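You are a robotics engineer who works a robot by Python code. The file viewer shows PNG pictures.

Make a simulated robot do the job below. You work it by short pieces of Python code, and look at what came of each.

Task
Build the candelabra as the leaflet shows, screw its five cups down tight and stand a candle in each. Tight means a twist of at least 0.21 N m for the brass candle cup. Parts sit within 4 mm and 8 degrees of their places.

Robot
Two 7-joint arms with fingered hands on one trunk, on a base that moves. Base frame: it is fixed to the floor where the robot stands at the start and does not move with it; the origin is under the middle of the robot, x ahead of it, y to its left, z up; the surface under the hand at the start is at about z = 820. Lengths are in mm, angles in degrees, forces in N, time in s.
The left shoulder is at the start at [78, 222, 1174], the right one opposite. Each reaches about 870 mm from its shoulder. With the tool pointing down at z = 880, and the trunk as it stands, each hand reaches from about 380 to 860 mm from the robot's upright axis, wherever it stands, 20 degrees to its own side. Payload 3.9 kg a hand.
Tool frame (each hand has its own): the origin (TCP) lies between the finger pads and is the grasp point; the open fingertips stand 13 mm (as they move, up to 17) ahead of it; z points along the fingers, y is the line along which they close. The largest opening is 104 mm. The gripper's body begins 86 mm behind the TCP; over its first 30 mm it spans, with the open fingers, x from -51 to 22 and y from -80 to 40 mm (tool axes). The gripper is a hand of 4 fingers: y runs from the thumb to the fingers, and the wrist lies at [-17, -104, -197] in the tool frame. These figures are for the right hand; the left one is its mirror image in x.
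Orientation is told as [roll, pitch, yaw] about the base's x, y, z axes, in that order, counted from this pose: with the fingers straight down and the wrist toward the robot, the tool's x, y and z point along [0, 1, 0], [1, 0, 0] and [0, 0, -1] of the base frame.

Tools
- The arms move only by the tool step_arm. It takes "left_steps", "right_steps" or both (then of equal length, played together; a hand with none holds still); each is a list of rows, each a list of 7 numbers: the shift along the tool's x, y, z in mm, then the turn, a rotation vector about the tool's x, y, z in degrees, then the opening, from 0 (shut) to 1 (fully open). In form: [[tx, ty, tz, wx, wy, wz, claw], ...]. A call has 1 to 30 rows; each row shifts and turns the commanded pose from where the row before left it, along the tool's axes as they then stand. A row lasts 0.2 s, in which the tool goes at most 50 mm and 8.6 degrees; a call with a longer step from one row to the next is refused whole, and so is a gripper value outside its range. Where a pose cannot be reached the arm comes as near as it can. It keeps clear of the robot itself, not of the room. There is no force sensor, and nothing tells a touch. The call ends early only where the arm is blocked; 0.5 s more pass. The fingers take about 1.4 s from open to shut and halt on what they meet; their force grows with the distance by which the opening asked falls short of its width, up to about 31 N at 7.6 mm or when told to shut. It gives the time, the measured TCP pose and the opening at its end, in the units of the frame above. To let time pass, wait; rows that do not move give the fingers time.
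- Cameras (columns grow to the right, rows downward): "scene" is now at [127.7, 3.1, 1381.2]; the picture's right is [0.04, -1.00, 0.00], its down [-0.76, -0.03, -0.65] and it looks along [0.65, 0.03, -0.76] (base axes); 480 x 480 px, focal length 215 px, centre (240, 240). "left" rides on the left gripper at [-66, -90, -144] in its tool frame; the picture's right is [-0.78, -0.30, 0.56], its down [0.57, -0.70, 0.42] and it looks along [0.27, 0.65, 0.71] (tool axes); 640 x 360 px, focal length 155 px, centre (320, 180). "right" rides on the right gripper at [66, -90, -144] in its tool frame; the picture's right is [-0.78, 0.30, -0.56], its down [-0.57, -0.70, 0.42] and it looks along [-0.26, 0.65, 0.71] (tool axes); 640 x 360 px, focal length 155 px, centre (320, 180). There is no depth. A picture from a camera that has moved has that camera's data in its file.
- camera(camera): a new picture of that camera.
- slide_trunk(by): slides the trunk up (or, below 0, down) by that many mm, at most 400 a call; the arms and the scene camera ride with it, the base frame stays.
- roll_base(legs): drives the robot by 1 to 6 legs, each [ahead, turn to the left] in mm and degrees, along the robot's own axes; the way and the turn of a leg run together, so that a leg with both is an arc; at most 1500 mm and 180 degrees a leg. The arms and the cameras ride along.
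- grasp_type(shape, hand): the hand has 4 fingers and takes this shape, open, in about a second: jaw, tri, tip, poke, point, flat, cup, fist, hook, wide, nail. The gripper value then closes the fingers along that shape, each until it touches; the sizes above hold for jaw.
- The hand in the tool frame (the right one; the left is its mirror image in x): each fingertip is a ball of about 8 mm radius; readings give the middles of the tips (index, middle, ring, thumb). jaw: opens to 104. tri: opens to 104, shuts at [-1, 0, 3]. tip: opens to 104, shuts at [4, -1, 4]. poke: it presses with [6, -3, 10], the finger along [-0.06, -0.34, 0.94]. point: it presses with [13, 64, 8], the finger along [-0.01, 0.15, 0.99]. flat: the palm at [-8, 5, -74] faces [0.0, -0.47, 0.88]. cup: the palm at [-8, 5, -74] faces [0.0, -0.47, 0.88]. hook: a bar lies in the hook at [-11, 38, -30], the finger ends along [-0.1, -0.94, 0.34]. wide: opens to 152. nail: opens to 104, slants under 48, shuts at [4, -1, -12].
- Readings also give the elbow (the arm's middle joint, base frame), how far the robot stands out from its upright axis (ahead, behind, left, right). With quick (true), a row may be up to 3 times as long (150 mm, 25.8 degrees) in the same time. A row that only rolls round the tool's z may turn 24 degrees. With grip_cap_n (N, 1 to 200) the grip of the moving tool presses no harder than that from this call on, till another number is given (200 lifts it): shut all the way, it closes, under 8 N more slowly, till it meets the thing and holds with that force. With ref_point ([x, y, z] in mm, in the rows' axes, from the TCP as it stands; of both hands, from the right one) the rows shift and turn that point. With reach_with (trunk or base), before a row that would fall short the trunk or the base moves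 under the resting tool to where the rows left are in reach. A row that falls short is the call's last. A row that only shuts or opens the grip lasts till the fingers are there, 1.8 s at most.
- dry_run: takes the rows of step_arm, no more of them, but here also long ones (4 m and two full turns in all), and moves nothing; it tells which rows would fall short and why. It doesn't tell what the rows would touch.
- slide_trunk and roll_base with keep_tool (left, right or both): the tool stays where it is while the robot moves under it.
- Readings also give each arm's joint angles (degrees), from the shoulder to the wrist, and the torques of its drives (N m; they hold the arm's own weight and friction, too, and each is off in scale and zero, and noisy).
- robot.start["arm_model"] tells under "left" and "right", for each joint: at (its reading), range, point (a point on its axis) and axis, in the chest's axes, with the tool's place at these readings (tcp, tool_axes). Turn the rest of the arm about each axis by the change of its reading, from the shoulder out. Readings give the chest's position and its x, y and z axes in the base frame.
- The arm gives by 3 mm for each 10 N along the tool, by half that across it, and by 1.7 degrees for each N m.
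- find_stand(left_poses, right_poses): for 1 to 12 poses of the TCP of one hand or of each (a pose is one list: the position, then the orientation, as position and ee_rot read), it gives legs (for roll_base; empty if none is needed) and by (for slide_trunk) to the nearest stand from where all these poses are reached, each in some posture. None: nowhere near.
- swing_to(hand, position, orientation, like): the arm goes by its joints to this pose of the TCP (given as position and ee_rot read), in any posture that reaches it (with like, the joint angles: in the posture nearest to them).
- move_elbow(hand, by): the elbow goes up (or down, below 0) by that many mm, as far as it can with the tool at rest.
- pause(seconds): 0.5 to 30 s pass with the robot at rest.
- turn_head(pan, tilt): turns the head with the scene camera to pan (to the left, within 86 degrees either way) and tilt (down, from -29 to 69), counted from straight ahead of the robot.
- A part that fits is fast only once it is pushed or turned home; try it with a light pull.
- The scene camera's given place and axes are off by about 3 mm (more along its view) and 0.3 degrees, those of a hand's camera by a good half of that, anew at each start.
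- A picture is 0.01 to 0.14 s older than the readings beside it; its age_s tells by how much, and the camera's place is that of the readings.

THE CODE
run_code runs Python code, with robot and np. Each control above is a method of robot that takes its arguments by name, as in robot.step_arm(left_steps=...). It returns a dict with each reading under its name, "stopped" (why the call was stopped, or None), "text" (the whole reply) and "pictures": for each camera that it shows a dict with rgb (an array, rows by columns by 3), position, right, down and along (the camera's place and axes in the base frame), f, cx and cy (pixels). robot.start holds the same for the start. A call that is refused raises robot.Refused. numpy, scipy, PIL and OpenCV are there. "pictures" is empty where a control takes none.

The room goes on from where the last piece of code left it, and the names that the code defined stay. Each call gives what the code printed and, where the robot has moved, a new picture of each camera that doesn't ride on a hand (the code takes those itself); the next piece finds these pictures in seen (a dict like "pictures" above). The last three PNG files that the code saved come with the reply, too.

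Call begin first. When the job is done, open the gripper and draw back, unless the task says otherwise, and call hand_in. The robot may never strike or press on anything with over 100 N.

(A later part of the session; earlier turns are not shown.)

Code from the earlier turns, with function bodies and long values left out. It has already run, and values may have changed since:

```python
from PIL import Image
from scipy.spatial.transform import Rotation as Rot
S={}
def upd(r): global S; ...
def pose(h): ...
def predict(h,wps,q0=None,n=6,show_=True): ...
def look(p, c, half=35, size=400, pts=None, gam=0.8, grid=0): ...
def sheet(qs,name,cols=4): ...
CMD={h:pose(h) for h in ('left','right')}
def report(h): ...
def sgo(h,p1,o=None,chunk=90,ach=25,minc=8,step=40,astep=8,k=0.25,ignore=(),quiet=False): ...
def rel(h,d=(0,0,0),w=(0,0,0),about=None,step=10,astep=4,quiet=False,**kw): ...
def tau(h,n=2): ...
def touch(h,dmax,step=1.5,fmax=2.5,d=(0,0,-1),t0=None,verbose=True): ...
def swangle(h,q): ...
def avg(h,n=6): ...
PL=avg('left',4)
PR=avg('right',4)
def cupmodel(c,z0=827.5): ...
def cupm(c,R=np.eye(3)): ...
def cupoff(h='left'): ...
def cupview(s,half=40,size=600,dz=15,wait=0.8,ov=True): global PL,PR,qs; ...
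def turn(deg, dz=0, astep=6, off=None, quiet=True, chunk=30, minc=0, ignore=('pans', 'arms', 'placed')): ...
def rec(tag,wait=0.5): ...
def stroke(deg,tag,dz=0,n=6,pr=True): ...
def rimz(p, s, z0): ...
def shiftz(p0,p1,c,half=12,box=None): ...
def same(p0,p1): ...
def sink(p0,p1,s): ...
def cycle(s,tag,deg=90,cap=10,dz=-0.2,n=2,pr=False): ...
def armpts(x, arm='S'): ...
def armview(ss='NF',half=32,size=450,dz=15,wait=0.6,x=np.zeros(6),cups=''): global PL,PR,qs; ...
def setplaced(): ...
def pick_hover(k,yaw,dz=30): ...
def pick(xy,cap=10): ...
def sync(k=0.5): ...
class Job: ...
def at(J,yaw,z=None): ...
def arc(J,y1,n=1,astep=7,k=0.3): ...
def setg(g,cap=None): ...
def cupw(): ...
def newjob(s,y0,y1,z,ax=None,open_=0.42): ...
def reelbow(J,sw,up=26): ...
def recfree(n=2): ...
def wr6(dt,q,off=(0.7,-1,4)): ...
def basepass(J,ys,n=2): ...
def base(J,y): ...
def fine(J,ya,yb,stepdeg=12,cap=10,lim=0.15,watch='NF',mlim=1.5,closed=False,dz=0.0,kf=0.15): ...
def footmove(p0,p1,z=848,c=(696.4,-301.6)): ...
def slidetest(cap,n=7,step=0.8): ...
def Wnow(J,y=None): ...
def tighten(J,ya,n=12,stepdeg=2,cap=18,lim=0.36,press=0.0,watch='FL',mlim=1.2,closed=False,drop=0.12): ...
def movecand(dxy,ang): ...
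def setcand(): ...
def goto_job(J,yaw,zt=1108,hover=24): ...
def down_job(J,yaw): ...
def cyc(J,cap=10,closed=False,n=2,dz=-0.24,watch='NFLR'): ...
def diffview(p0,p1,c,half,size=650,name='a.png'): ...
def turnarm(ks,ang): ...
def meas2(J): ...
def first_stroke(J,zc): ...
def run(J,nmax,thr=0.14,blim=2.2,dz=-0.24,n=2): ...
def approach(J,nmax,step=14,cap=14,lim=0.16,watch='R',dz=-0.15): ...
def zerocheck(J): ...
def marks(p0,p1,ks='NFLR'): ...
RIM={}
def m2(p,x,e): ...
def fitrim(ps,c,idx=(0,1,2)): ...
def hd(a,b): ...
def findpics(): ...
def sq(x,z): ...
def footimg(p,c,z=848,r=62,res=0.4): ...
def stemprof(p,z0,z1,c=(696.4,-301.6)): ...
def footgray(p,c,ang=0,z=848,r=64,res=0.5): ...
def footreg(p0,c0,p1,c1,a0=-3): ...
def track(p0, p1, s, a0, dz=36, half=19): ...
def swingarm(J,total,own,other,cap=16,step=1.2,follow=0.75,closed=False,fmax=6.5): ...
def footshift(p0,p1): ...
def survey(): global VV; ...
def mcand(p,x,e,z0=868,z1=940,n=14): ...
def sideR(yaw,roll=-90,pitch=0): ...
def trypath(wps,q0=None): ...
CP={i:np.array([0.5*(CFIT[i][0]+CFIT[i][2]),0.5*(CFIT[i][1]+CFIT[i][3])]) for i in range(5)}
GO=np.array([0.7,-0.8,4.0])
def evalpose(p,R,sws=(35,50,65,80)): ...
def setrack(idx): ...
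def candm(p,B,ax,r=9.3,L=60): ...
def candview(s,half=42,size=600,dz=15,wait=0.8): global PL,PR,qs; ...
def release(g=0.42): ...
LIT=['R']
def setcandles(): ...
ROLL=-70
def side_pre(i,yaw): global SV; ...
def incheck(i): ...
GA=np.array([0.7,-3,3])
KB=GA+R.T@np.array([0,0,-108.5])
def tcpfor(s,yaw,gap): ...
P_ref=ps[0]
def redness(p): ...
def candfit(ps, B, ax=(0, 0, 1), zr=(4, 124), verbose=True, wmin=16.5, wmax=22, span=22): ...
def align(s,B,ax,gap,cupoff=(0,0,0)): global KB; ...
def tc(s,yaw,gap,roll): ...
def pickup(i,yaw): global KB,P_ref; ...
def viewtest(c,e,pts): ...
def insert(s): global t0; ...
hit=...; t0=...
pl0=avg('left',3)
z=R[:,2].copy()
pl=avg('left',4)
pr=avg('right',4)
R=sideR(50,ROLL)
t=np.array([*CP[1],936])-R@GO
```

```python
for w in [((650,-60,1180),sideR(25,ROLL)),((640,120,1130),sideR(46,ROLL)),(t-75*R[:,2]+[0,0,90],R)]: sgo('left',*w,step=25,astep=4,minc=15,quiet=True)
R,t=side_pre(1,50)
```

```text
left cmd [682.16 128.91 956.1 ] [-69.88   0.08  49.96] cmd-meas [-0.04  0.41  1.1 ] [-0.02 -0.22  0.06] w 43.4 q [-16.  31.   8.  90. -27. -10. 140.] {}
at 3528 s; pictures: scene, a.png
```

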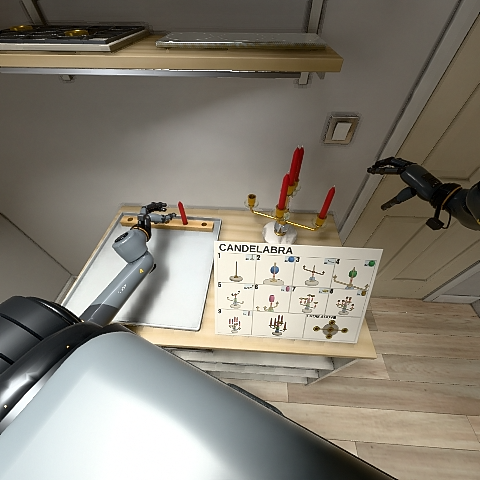

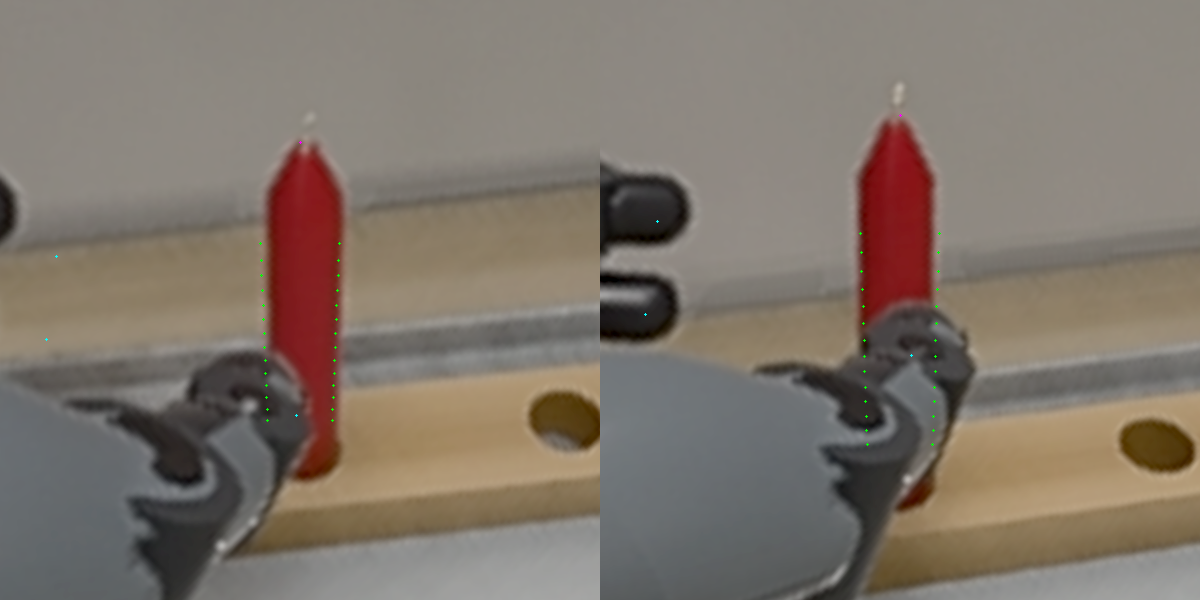

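```python
pickup(1,50)
p_,R_=tcpfor('L',20,14)
wps=[((715,70,1080),sideR(42,ROLL)),(p_-90*R_[:,2]*[1,1,0]+[0,0,15],R_),(p_,R_)]
q=predict('left',wps+[tcpfor('L',20,-23)]);print(swangle('left',q))
```

```text
left cmd [722.91  97.   938.01] [-70.04  -0.12  49.96] cmd-meas [ 0.01 -0.3  -0.19] [-0.1   0.16  0.06] w 43.4 q [ -6.  25.   8.  81. -30.  -8. 135.] {}
left w 12.9 [[-8.3, 11.3, 3.6], [10.4, 11.9, 3.9], [29.9, -7.0, -54.5], [-0.3, -20.0, 3.5]]
left cmd [722.91  97.   983.01] [-70.04  -0.12  49.96] cmd-meas [-0.39 -0.4  -0.89] [-0.02  0.1   0.06] w 11.0 q [ -9.  35.   3.  88. -26. -16. 142.] {}
[[-8.5, 11.1, 4.2], [11.0, 10.9, 2.5], [30.5, -4.8, -64.2], [0.5, -19.4, 2.4]]
   [ 715.   70. 1080.] True [-14.  58.  -1. 103.  -8. -21. 146.] {}
   [ 714.21  -98.96 1130.08] True [  8.  71. -23. 105.   5. -16. 143.] {}
   [ 743.14 -178.43 1115.08] True [ 23.  59. -34.  97.   3. -22. 139.] {'leaf': (58, 2)}
   [ 743.14 -178.43 1078.08] True [ 20.  53. -32.  93.  -2. -19. 139.] {'leaf': (49, 2)}
61.34031827298604
at 3536 s; pictures: scene, a.png
```

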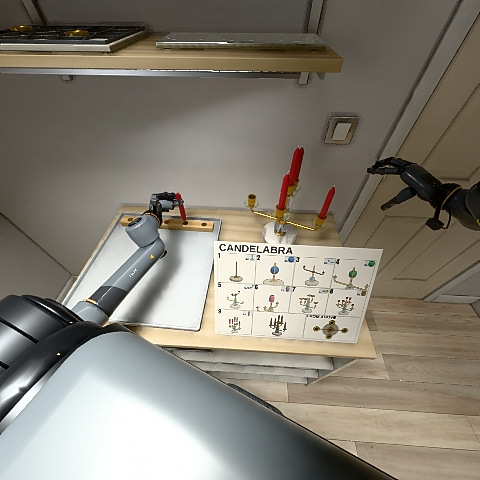

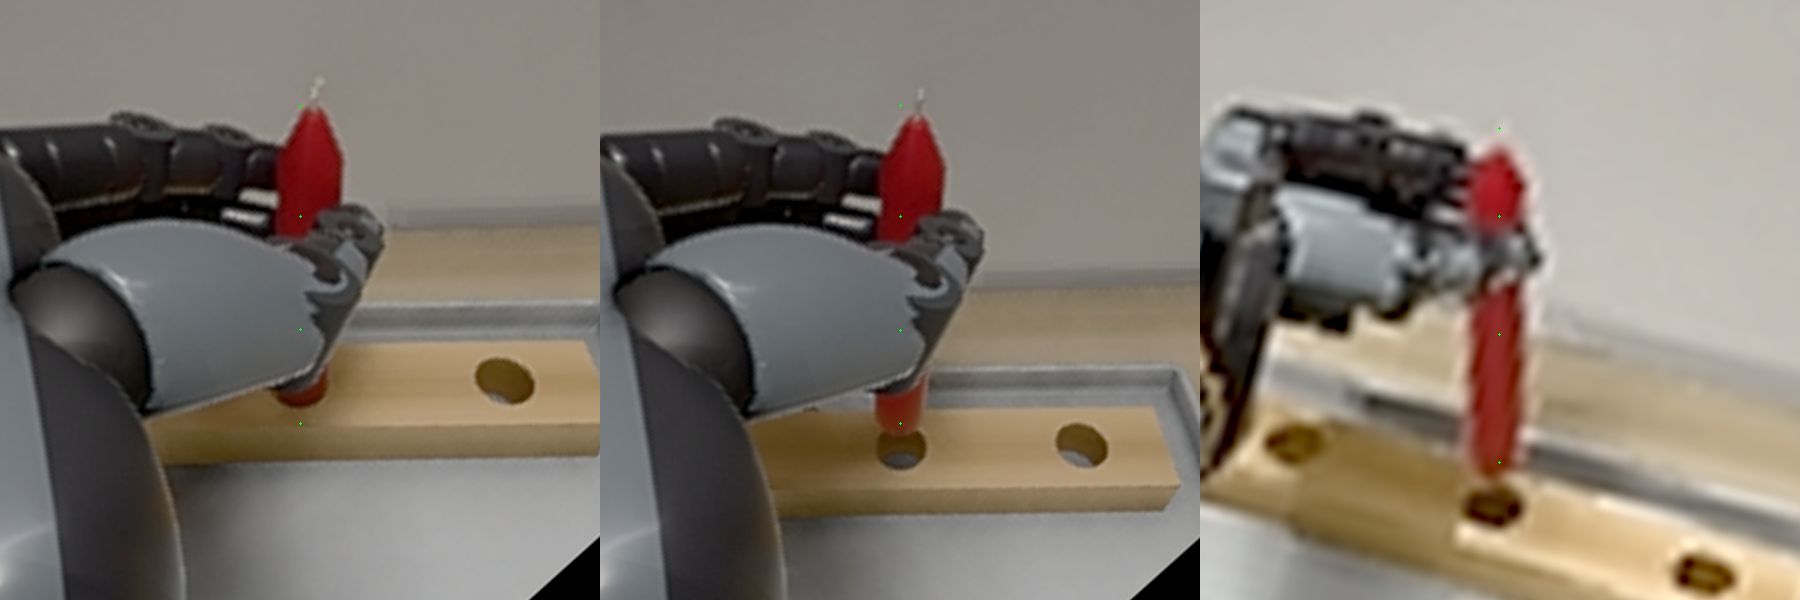

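```python
upd(robot.pause(seconds=2.5));p2=avg('left',4);p,Rm=pose('left');c=p+Rm@GA;print(S['left_fingertips'],S['left_grip_width'])
pa=dict(p2);pa['rgb']=P_ref['rgb']
sheet([look(p__,c+[0,0,-30],75,700,[np.array([c+[0,0,z] for z in (-108.5,-50,0,35)])],gam=0.7) for p__ in (pa,p2)],'a.png',2)
```

```text
[[-8.5, 11.1, 4.2], [10.2, 11.9, 3.7], [30.5, -4.8, -64.2], [0.0, -19.6, 3.2]] 10.7
at 3538 s; pictures: scene, a.png
```

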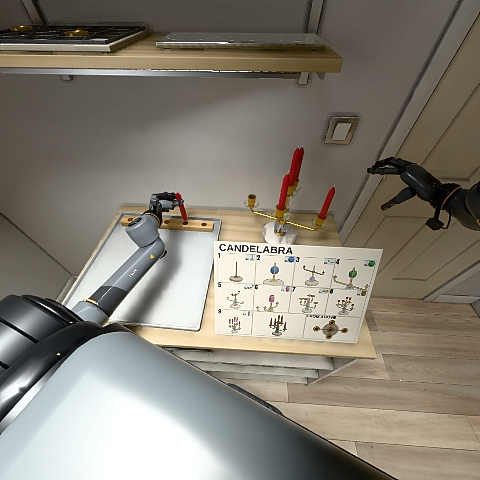

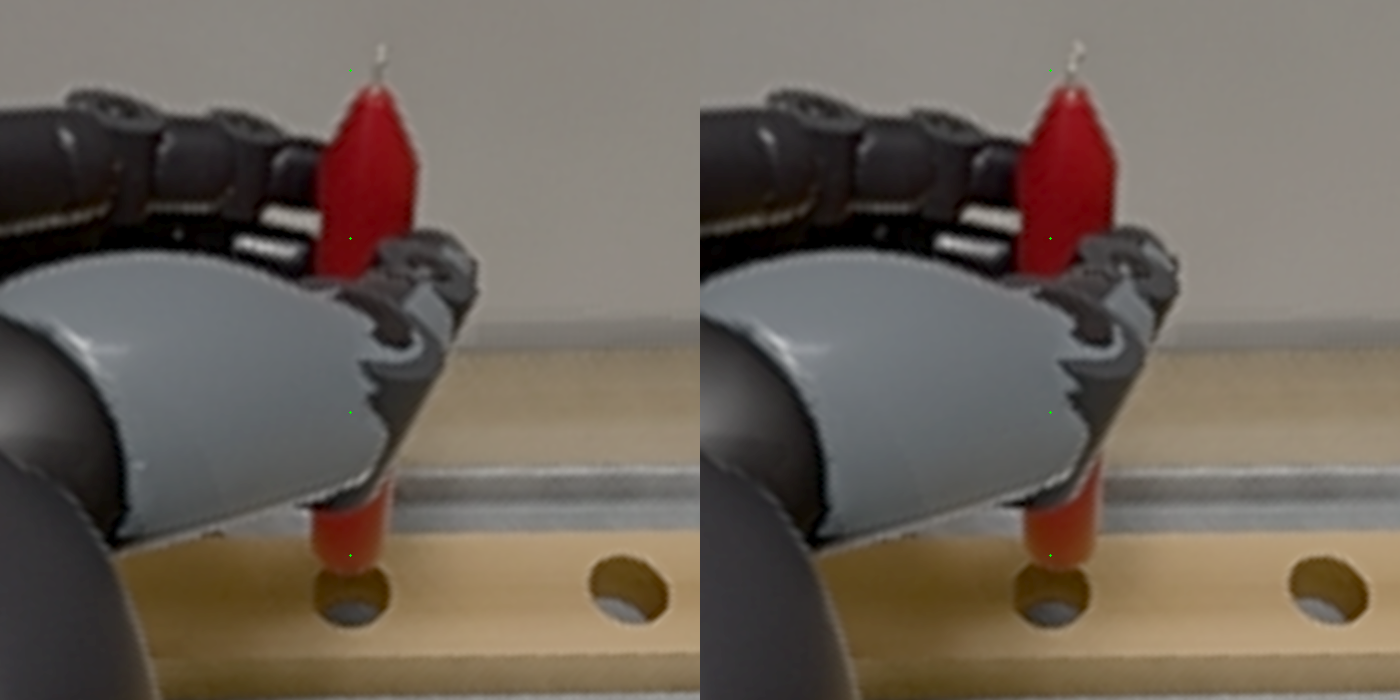

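```python
sgo('left',*wps[0],step=16,astep=3,minc=15,quiet=True)
sgo('left',*wps[1],step=18,astep=3,minc=15,quiet=True)
sgo('left',*wps[2],step=13,astep=3,minc=15,k=0.4)
predict('left',[tcpfor('L',20,-23)])
candview('L',half=90,dz=70,wait=0.5)
p,R=pose('left');B,ax=candfit([PL,PR],p+R@KB+4*R[:,2]*[1,1,0],(0,0.03,1))
print('foot-rim',B-RIM['L'],'foot in tool',R.T@(B-p),'axis in tool',R.T@ax,S['left_fingertips'])
sheet([look(p__,RIM['L']+[0,0,8],24,600,gam=0.65) for p__ in (PL,PR)],'b.png',2)
```

```text
left cmd [ 743.04 -178.74 1115.17] [-70.04   0.04  20.04] cmd-meas [ 0.14  0.46 -0.13] [ 0.08 -0.04 -0.06] w 9.0 q [ 22.  58. -32.  97.   4. -23. 137.] {}
   [ 743.14 -178.43 1078.08] True [ 20.  52. -31.  93.  -0. -19. 136.] {'leaf': (46, 2)}
bottom by model [ 740.3 -182.8 1005. ] rim [ 740.6 -181.9  990.9] view headings [-33, 56]
 view 0 h [84, 104, 106, 109, 112, 114, 116, 119, 122] w 19.0
 view 1 h [114, 116, 119, 122] w 20.9
 foot [ 789.4 -209.6 1005. ] tilt [-20.6  10.1] rms 0.62
foot-rim [ 48.79 -27.7   14.13] foot in tool [88.35 33.37 79.43] axis in tool [-0.76 -0.28 -0.58] [[-8.2, 9.8, 4.4], [10.9, 11.1, 4.4], [30.5, -4.8, -64.2], [-0.4, -18.9, 2.9]]
at 3546 s; pictures: scene, a.png, b.png
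```

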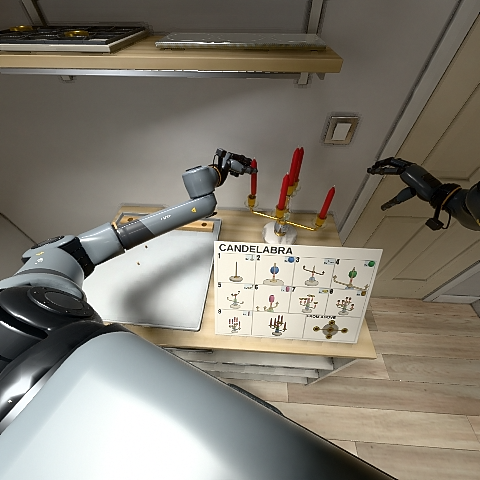

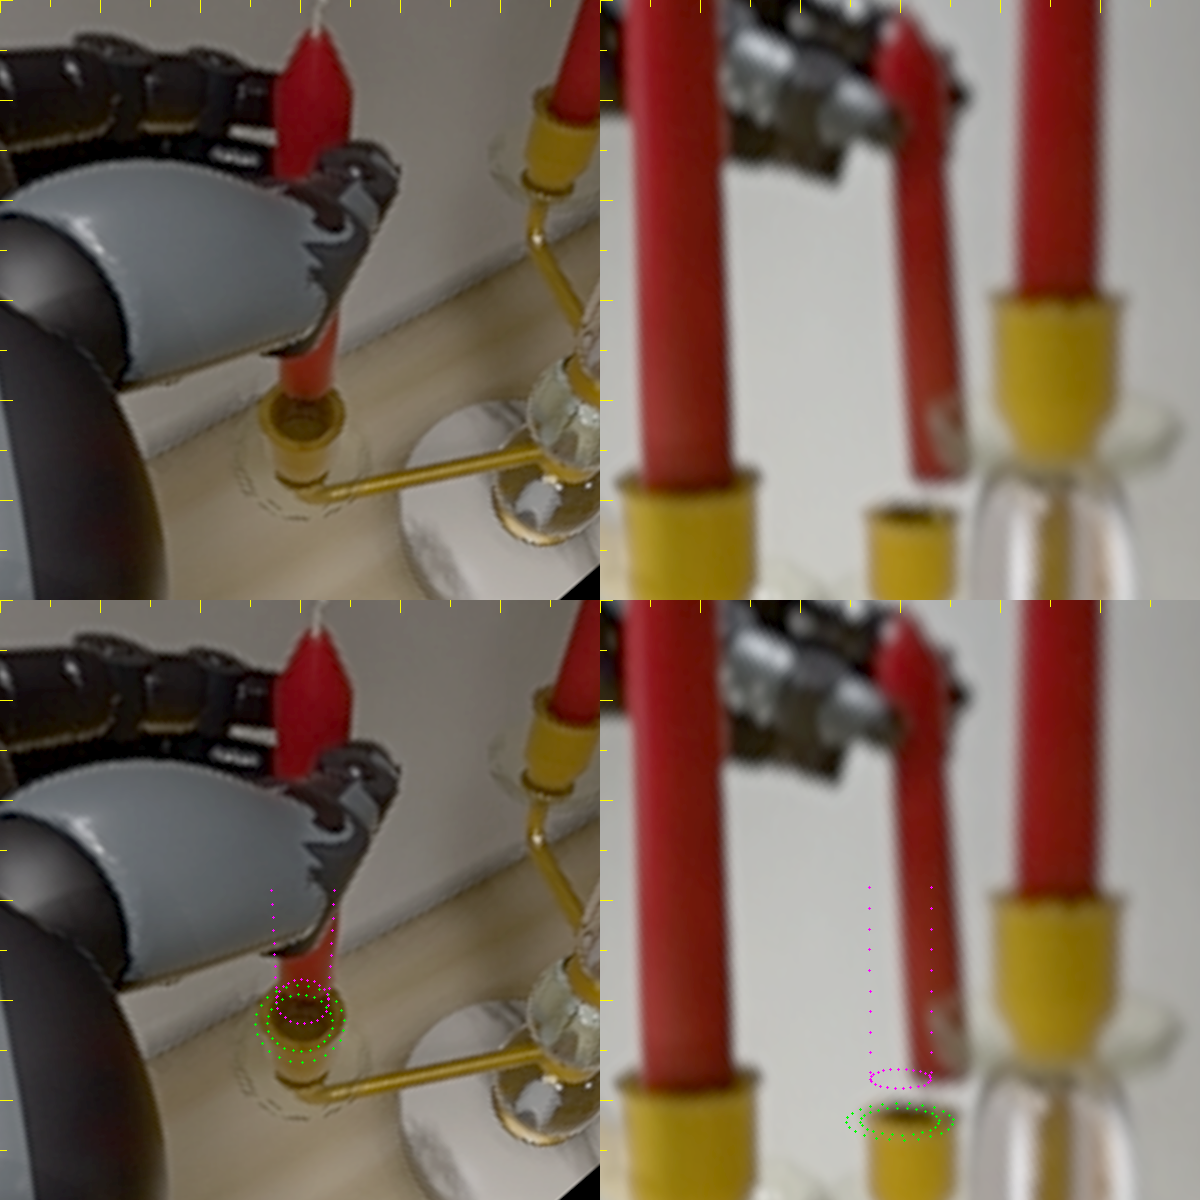

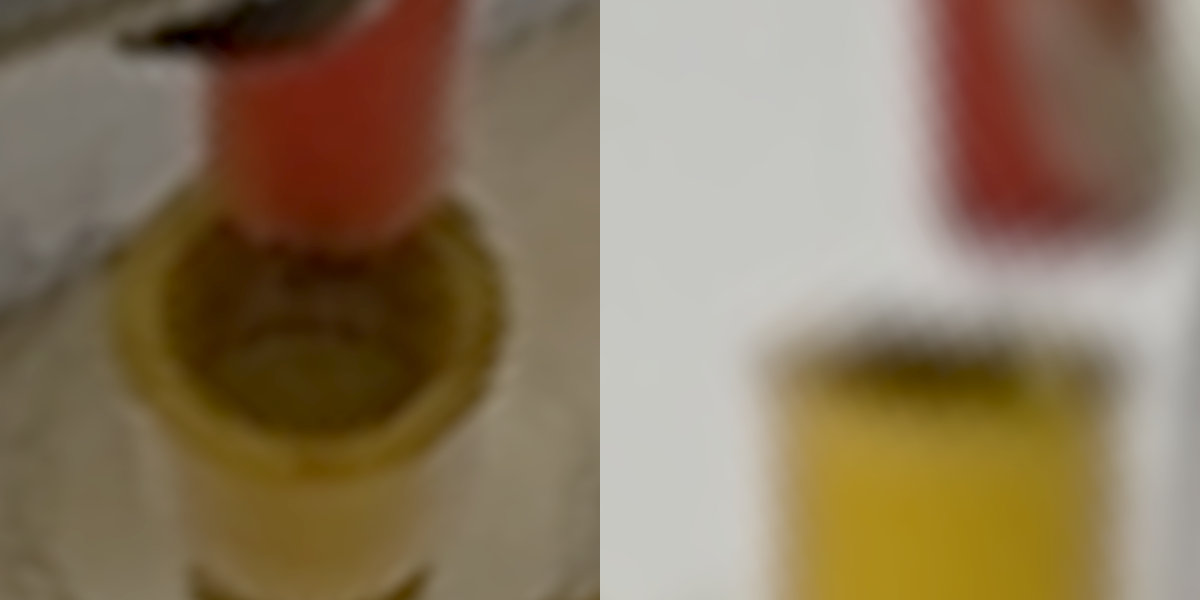

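```python
B=RIM['L']+[6.7,-6.15,13];ax=np.array([np.radians(-4.2),np.radians(1.7),1]);ax/=np.linalg.norm(ax)
p,R=pose('left');KB=R.T@(B-p);w=np.cross(ax,[0,0,1.]);R1=Rot.from_rotvec(w).as_matrix()@R
predict('left',[(RIM['L']+[0,0,3.5]-R1@KB,R1),(RIM['L']+[0,0,-23]-R1@KB,R1)])
align('L',B,ax,3.5)
t0=tau('left',1)
candview('L',half=24,dz=4,wait=0.5);print(S['left_fingertips'])
sheet([look(p__,RIM['L']+[0,0,70],90,600,gam=0.65) for p__ in (PL,PR)],'b.png',2)
```

```text
[ 744.35 -176.25 1105.94] True [ 26.  62. -37.  98.  12. -25. 136.] {'leaf': (57, 2)}
   [ 744.35 -176.25 1079.44] True [ 24.  58. -36.  95.   8. -23. 136.] {'leaf': (54, 2)}
left cmd [ 744.49 -176.35 1106.4 ] [-67.16   3.39  20.2 ] cmd-meas [-0.21  0.15 -0.7 ] [ 0.1   0.13 -0.01] w 9.4 q [ 26.  63. -38.  98.  10. -24. 138.] {}
bottom by model [ 741.3 -182.2  995.3] rim [ 740.6 -181.9  990.9] view headings [-35, 56]
[[-8.2, 9.8, 4.4], [11.7, 11.9, 3.8], [30.5, -4.8, -64.2], [0.9, -19.2, 2.8]]
at 3548 s; pictures: scene, a.png, b.png
```

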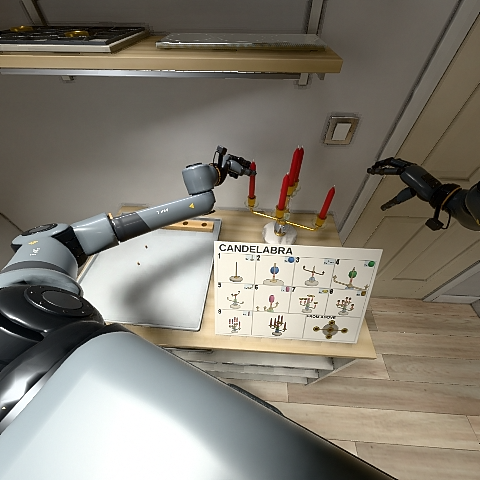

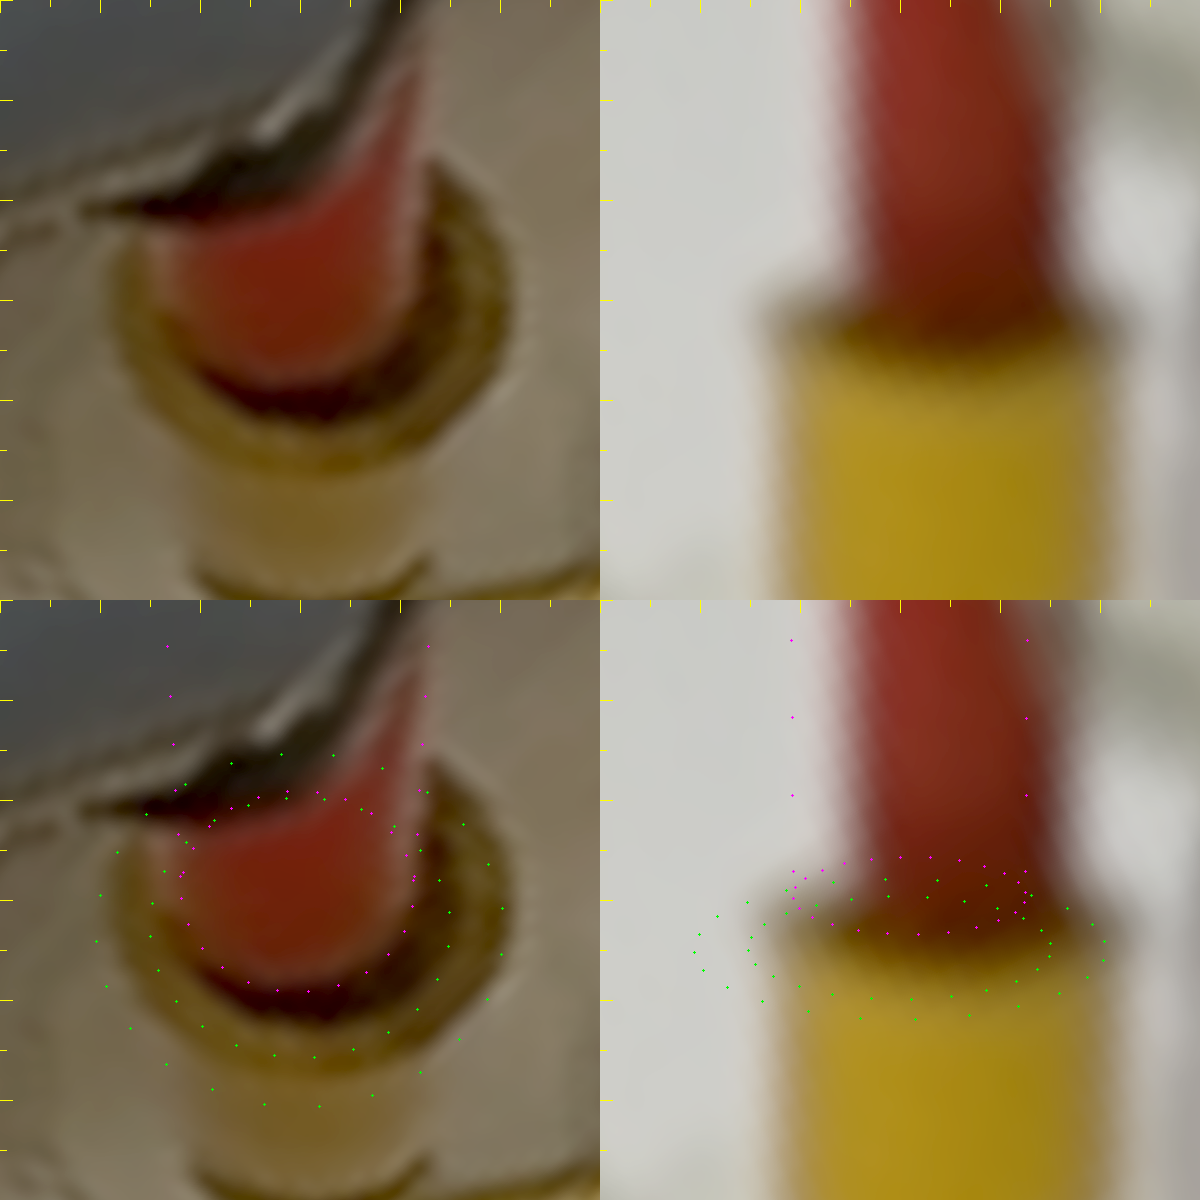

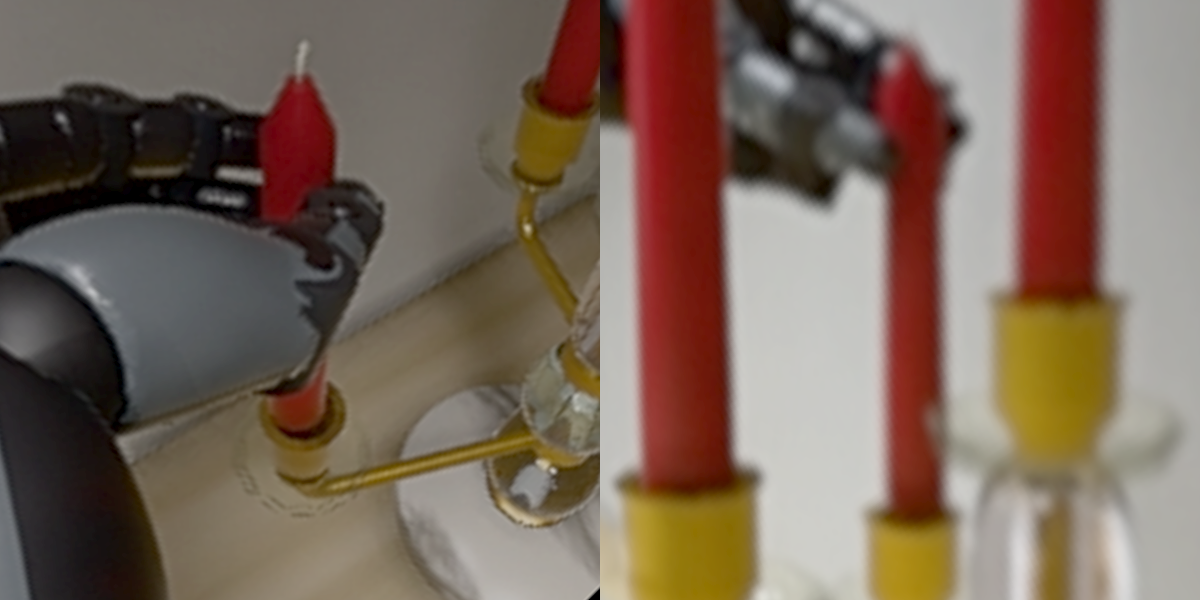

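```python
rel('left',(-2.1,-1.0,0),quiet=True)
hit,t0=touch('left',6,2,1.4,t0=t0)
print(hit,S['left_fingertips'])
candview('L',half=24,dz=4,wait=0.5)
```

```text
z 1104.4 1103.7 F [-1.19  1.27  0.71]
  z 1102.4 1102.0 F [-1.34  1.53  0.9 ]
  z 1100.4 1099.1 F [-1.84  1.98  0.89]
False [[-8.2, 9.8, 4.4], [11.0, 10.7, 3.9], [30.5, -4.8, -64.2], [-0.1, -19.0, 2.6]]
bottom by model [ 738.2 -183.   987.6] rim [ 740.6 -181.9  990.9] view headings [-34, 56]
at 3554 s; pictures: scene, a.png
```

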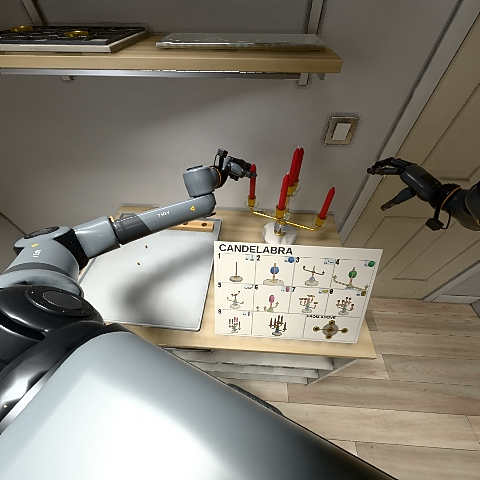

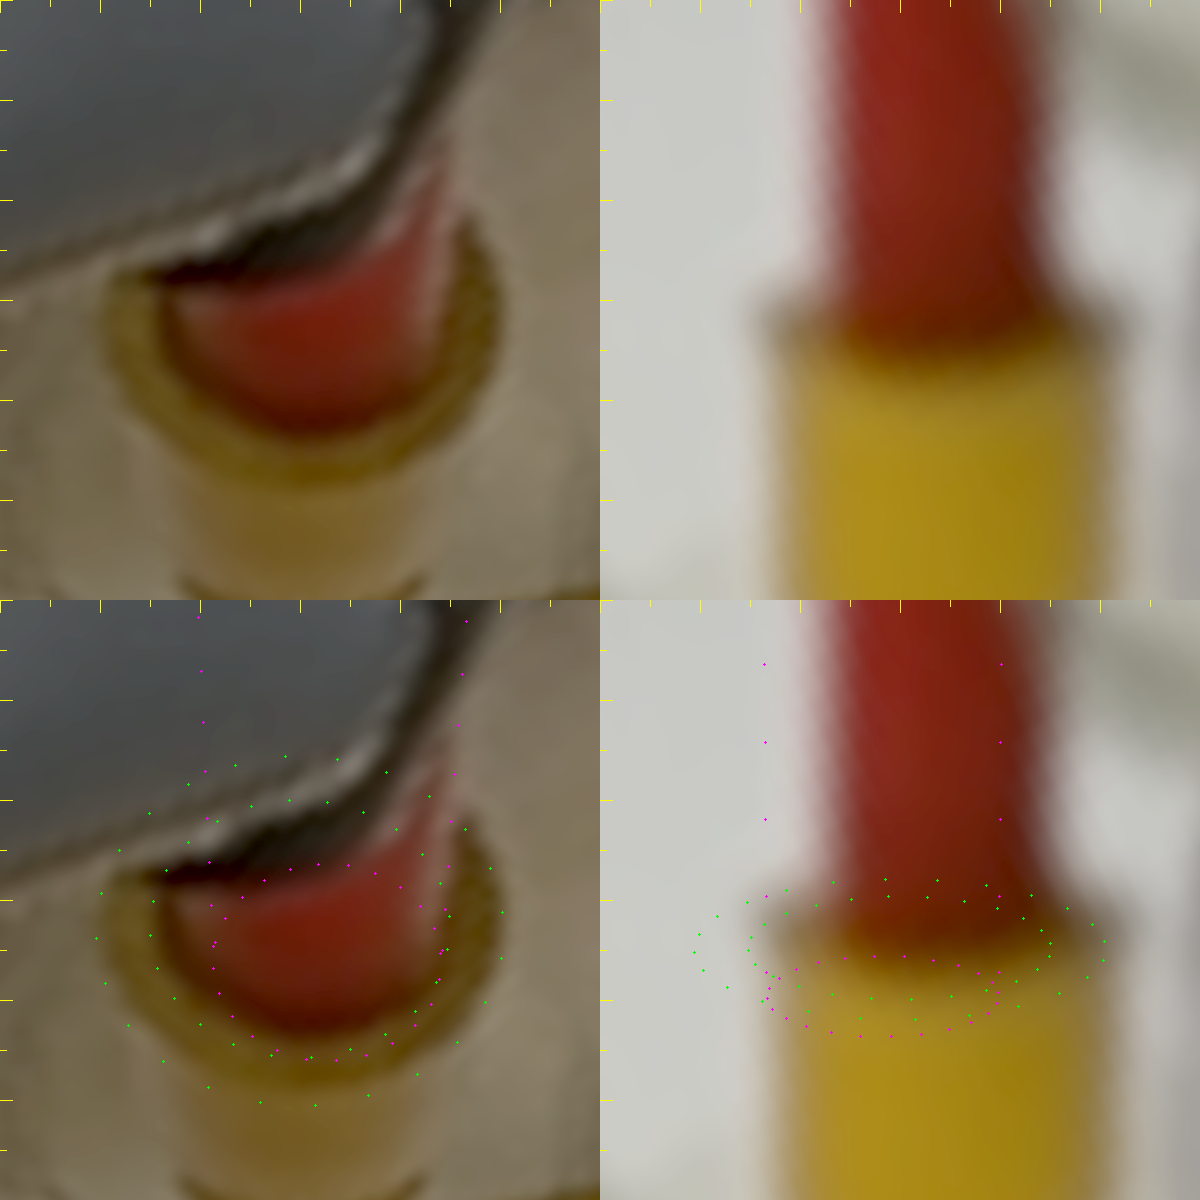

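```python
hit,t0=touch('left',14,3.5,1.9,t0=t0)
if not hit: hit,t0=touch('left',9,1.0,1.7,t0=t0)
print(hit,S['left_fingertips']);report('left')
candview('L',half=90,dz=50,wait=0.5)
```

```text
z 1096.9 1096.7 F [0.27 0.48 0.34]
  z 1093.4 1091.7 F [-0.19  1.13  0.74]
  z 1089.9 1089.6 F [-0.58  1.55  0.73]
  z 1086.4 1085.7 F [-1.81  2.42  1.09]
  z 1085.4 1084.0 F [-0.94  2.06  1.07]
  z 1084.4 1083.6 F [-0.43  1.69  0.96]
  z 1083.4 1082.6 F [-0.09  1.04  0.67]
  z 1082.4 1082.0 F [0.23 1.16 2.01]
True [[-8.2, 9.8, 4.4], [11.0, 10.7, 3.9], [30.5, -4.8, -64.2], [-0.1, -19.0, 2.6]]
left cmd [ 742.39 -177.35 1082.4 ] [-67.16   3.39  20.2 ] cmd-meas [0.69 0.85 0.4 ] [ 0.04  0.01 -0.11] w 10.0 q [ 24.  59. -37.  96.   7. -23. 138.] {}
bottom by model [ 738.1 -184.1  970.5] rim [ 740.6 -181.9  990.9] view headings [-34, 56]
at 3566 s; pictures: scene, a.png
```

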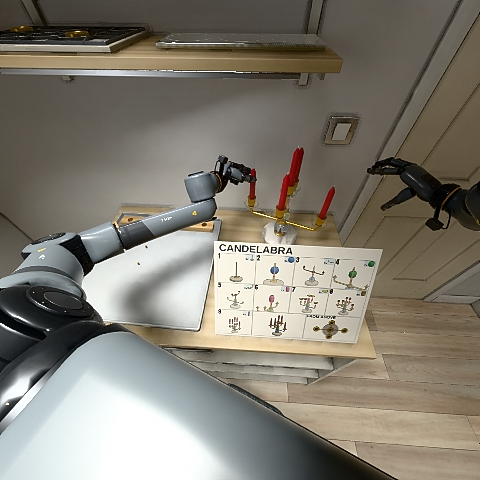

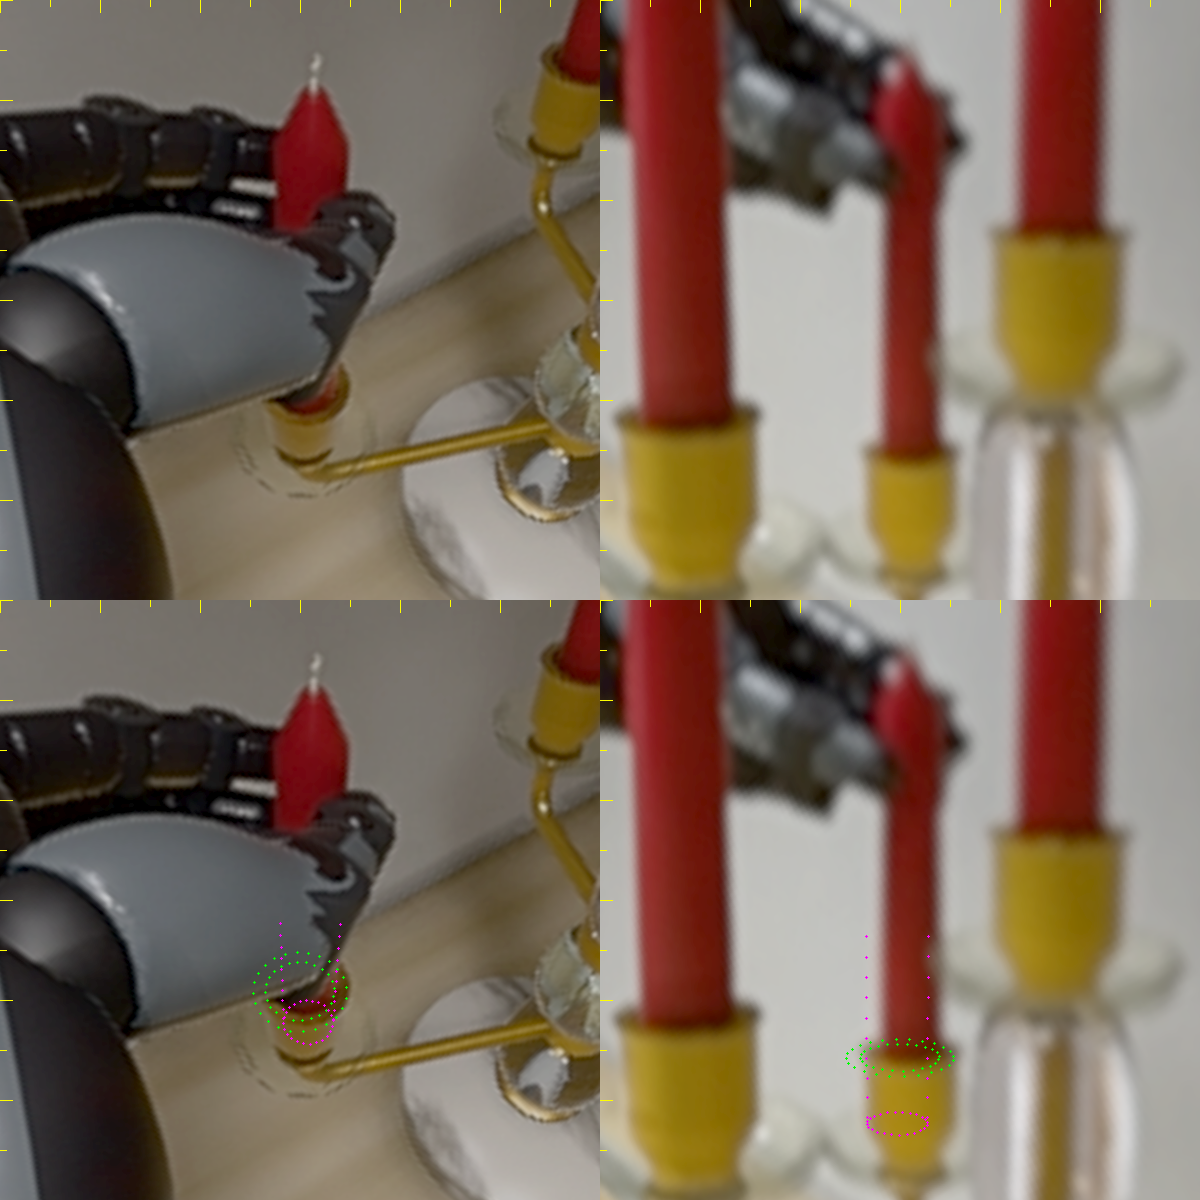

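```python
release(0.42)
pl0=avg('left',3)
R=CMD['left'][1];z=R[:,2].copy()
rel('left',-70*z,step=8)
LIT.append('L');setcandles()
upd(robot.pause(seconds=0.5));pl=avg('left',4);pr=avg('right',4)
sheet([look(p__,RIM['L']+[0,0,50],90,600,[np.array([RIM['L']+[0,0,z] for z in (0,40,80,122)])],gam=0.7) for p__ in (pl0,pl,pr)],'a.png',3)
```

```text
41.4
left cmd [ 721.63 -116.25 1110.23] [-67.16   3.39  20.2 ] cmd-meas [-0.07  0.75  0.83] [ 0.04  0.01 -0.11] w 41.4 q [ 14.  71. -30. 104.  12. -20. 140.] {}
at 3574 s; pictures: scene, a.png
```

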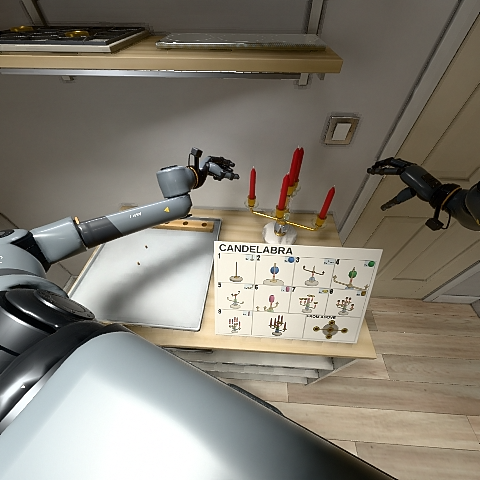

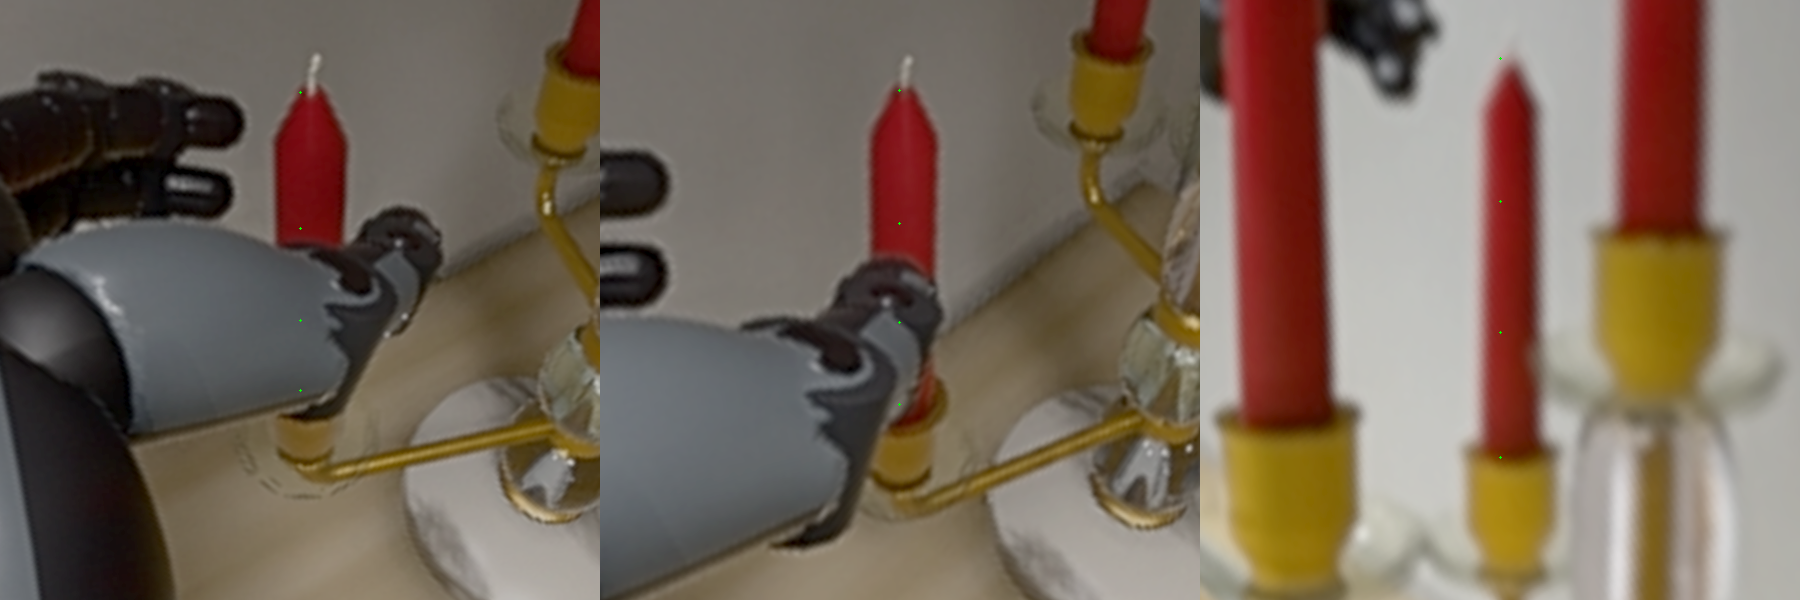

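```python
sgo('left',(690,20,1110),sideR(25,ROLL),step=20,astep=4,minc=15,quiet=True)
sgo('left',(660,80,1110),sideR(20,ROLL),step=20,astep=4,minc=15)
setg(1.0)
upd(robot.pause(seconds=1.0));pl=avg('left',8);pr=avg('right',8);psn=avg('scene',8)
c=np.array([696,-304,1020.])
allp=[np.array([RIM[s]+[0,0,z] for s in 'LRFNC' for z in (0,122)])]
sheet([look(p__,c,230,900,allp,gam=0.7) for p__ in (pl,pr)],'a.png',2)
im=Image.fromarray(psn['rgb'][235:347,208:390]).resize((1456,896),Image.BICUBIC);im.save('b.png')
```

```text
left cmd [ 659.75   80.18 1110.05] [-69.95   0.02  20.  ] cmd-meas [ 0.75 -0.52 -0.15] [-0.12 -0.12  0.  ] w 41.4 q [-32.  75.   8. 103.   5.   9. 144.] {}
at 3580 s; pictures: scene, a.png, b.png
```

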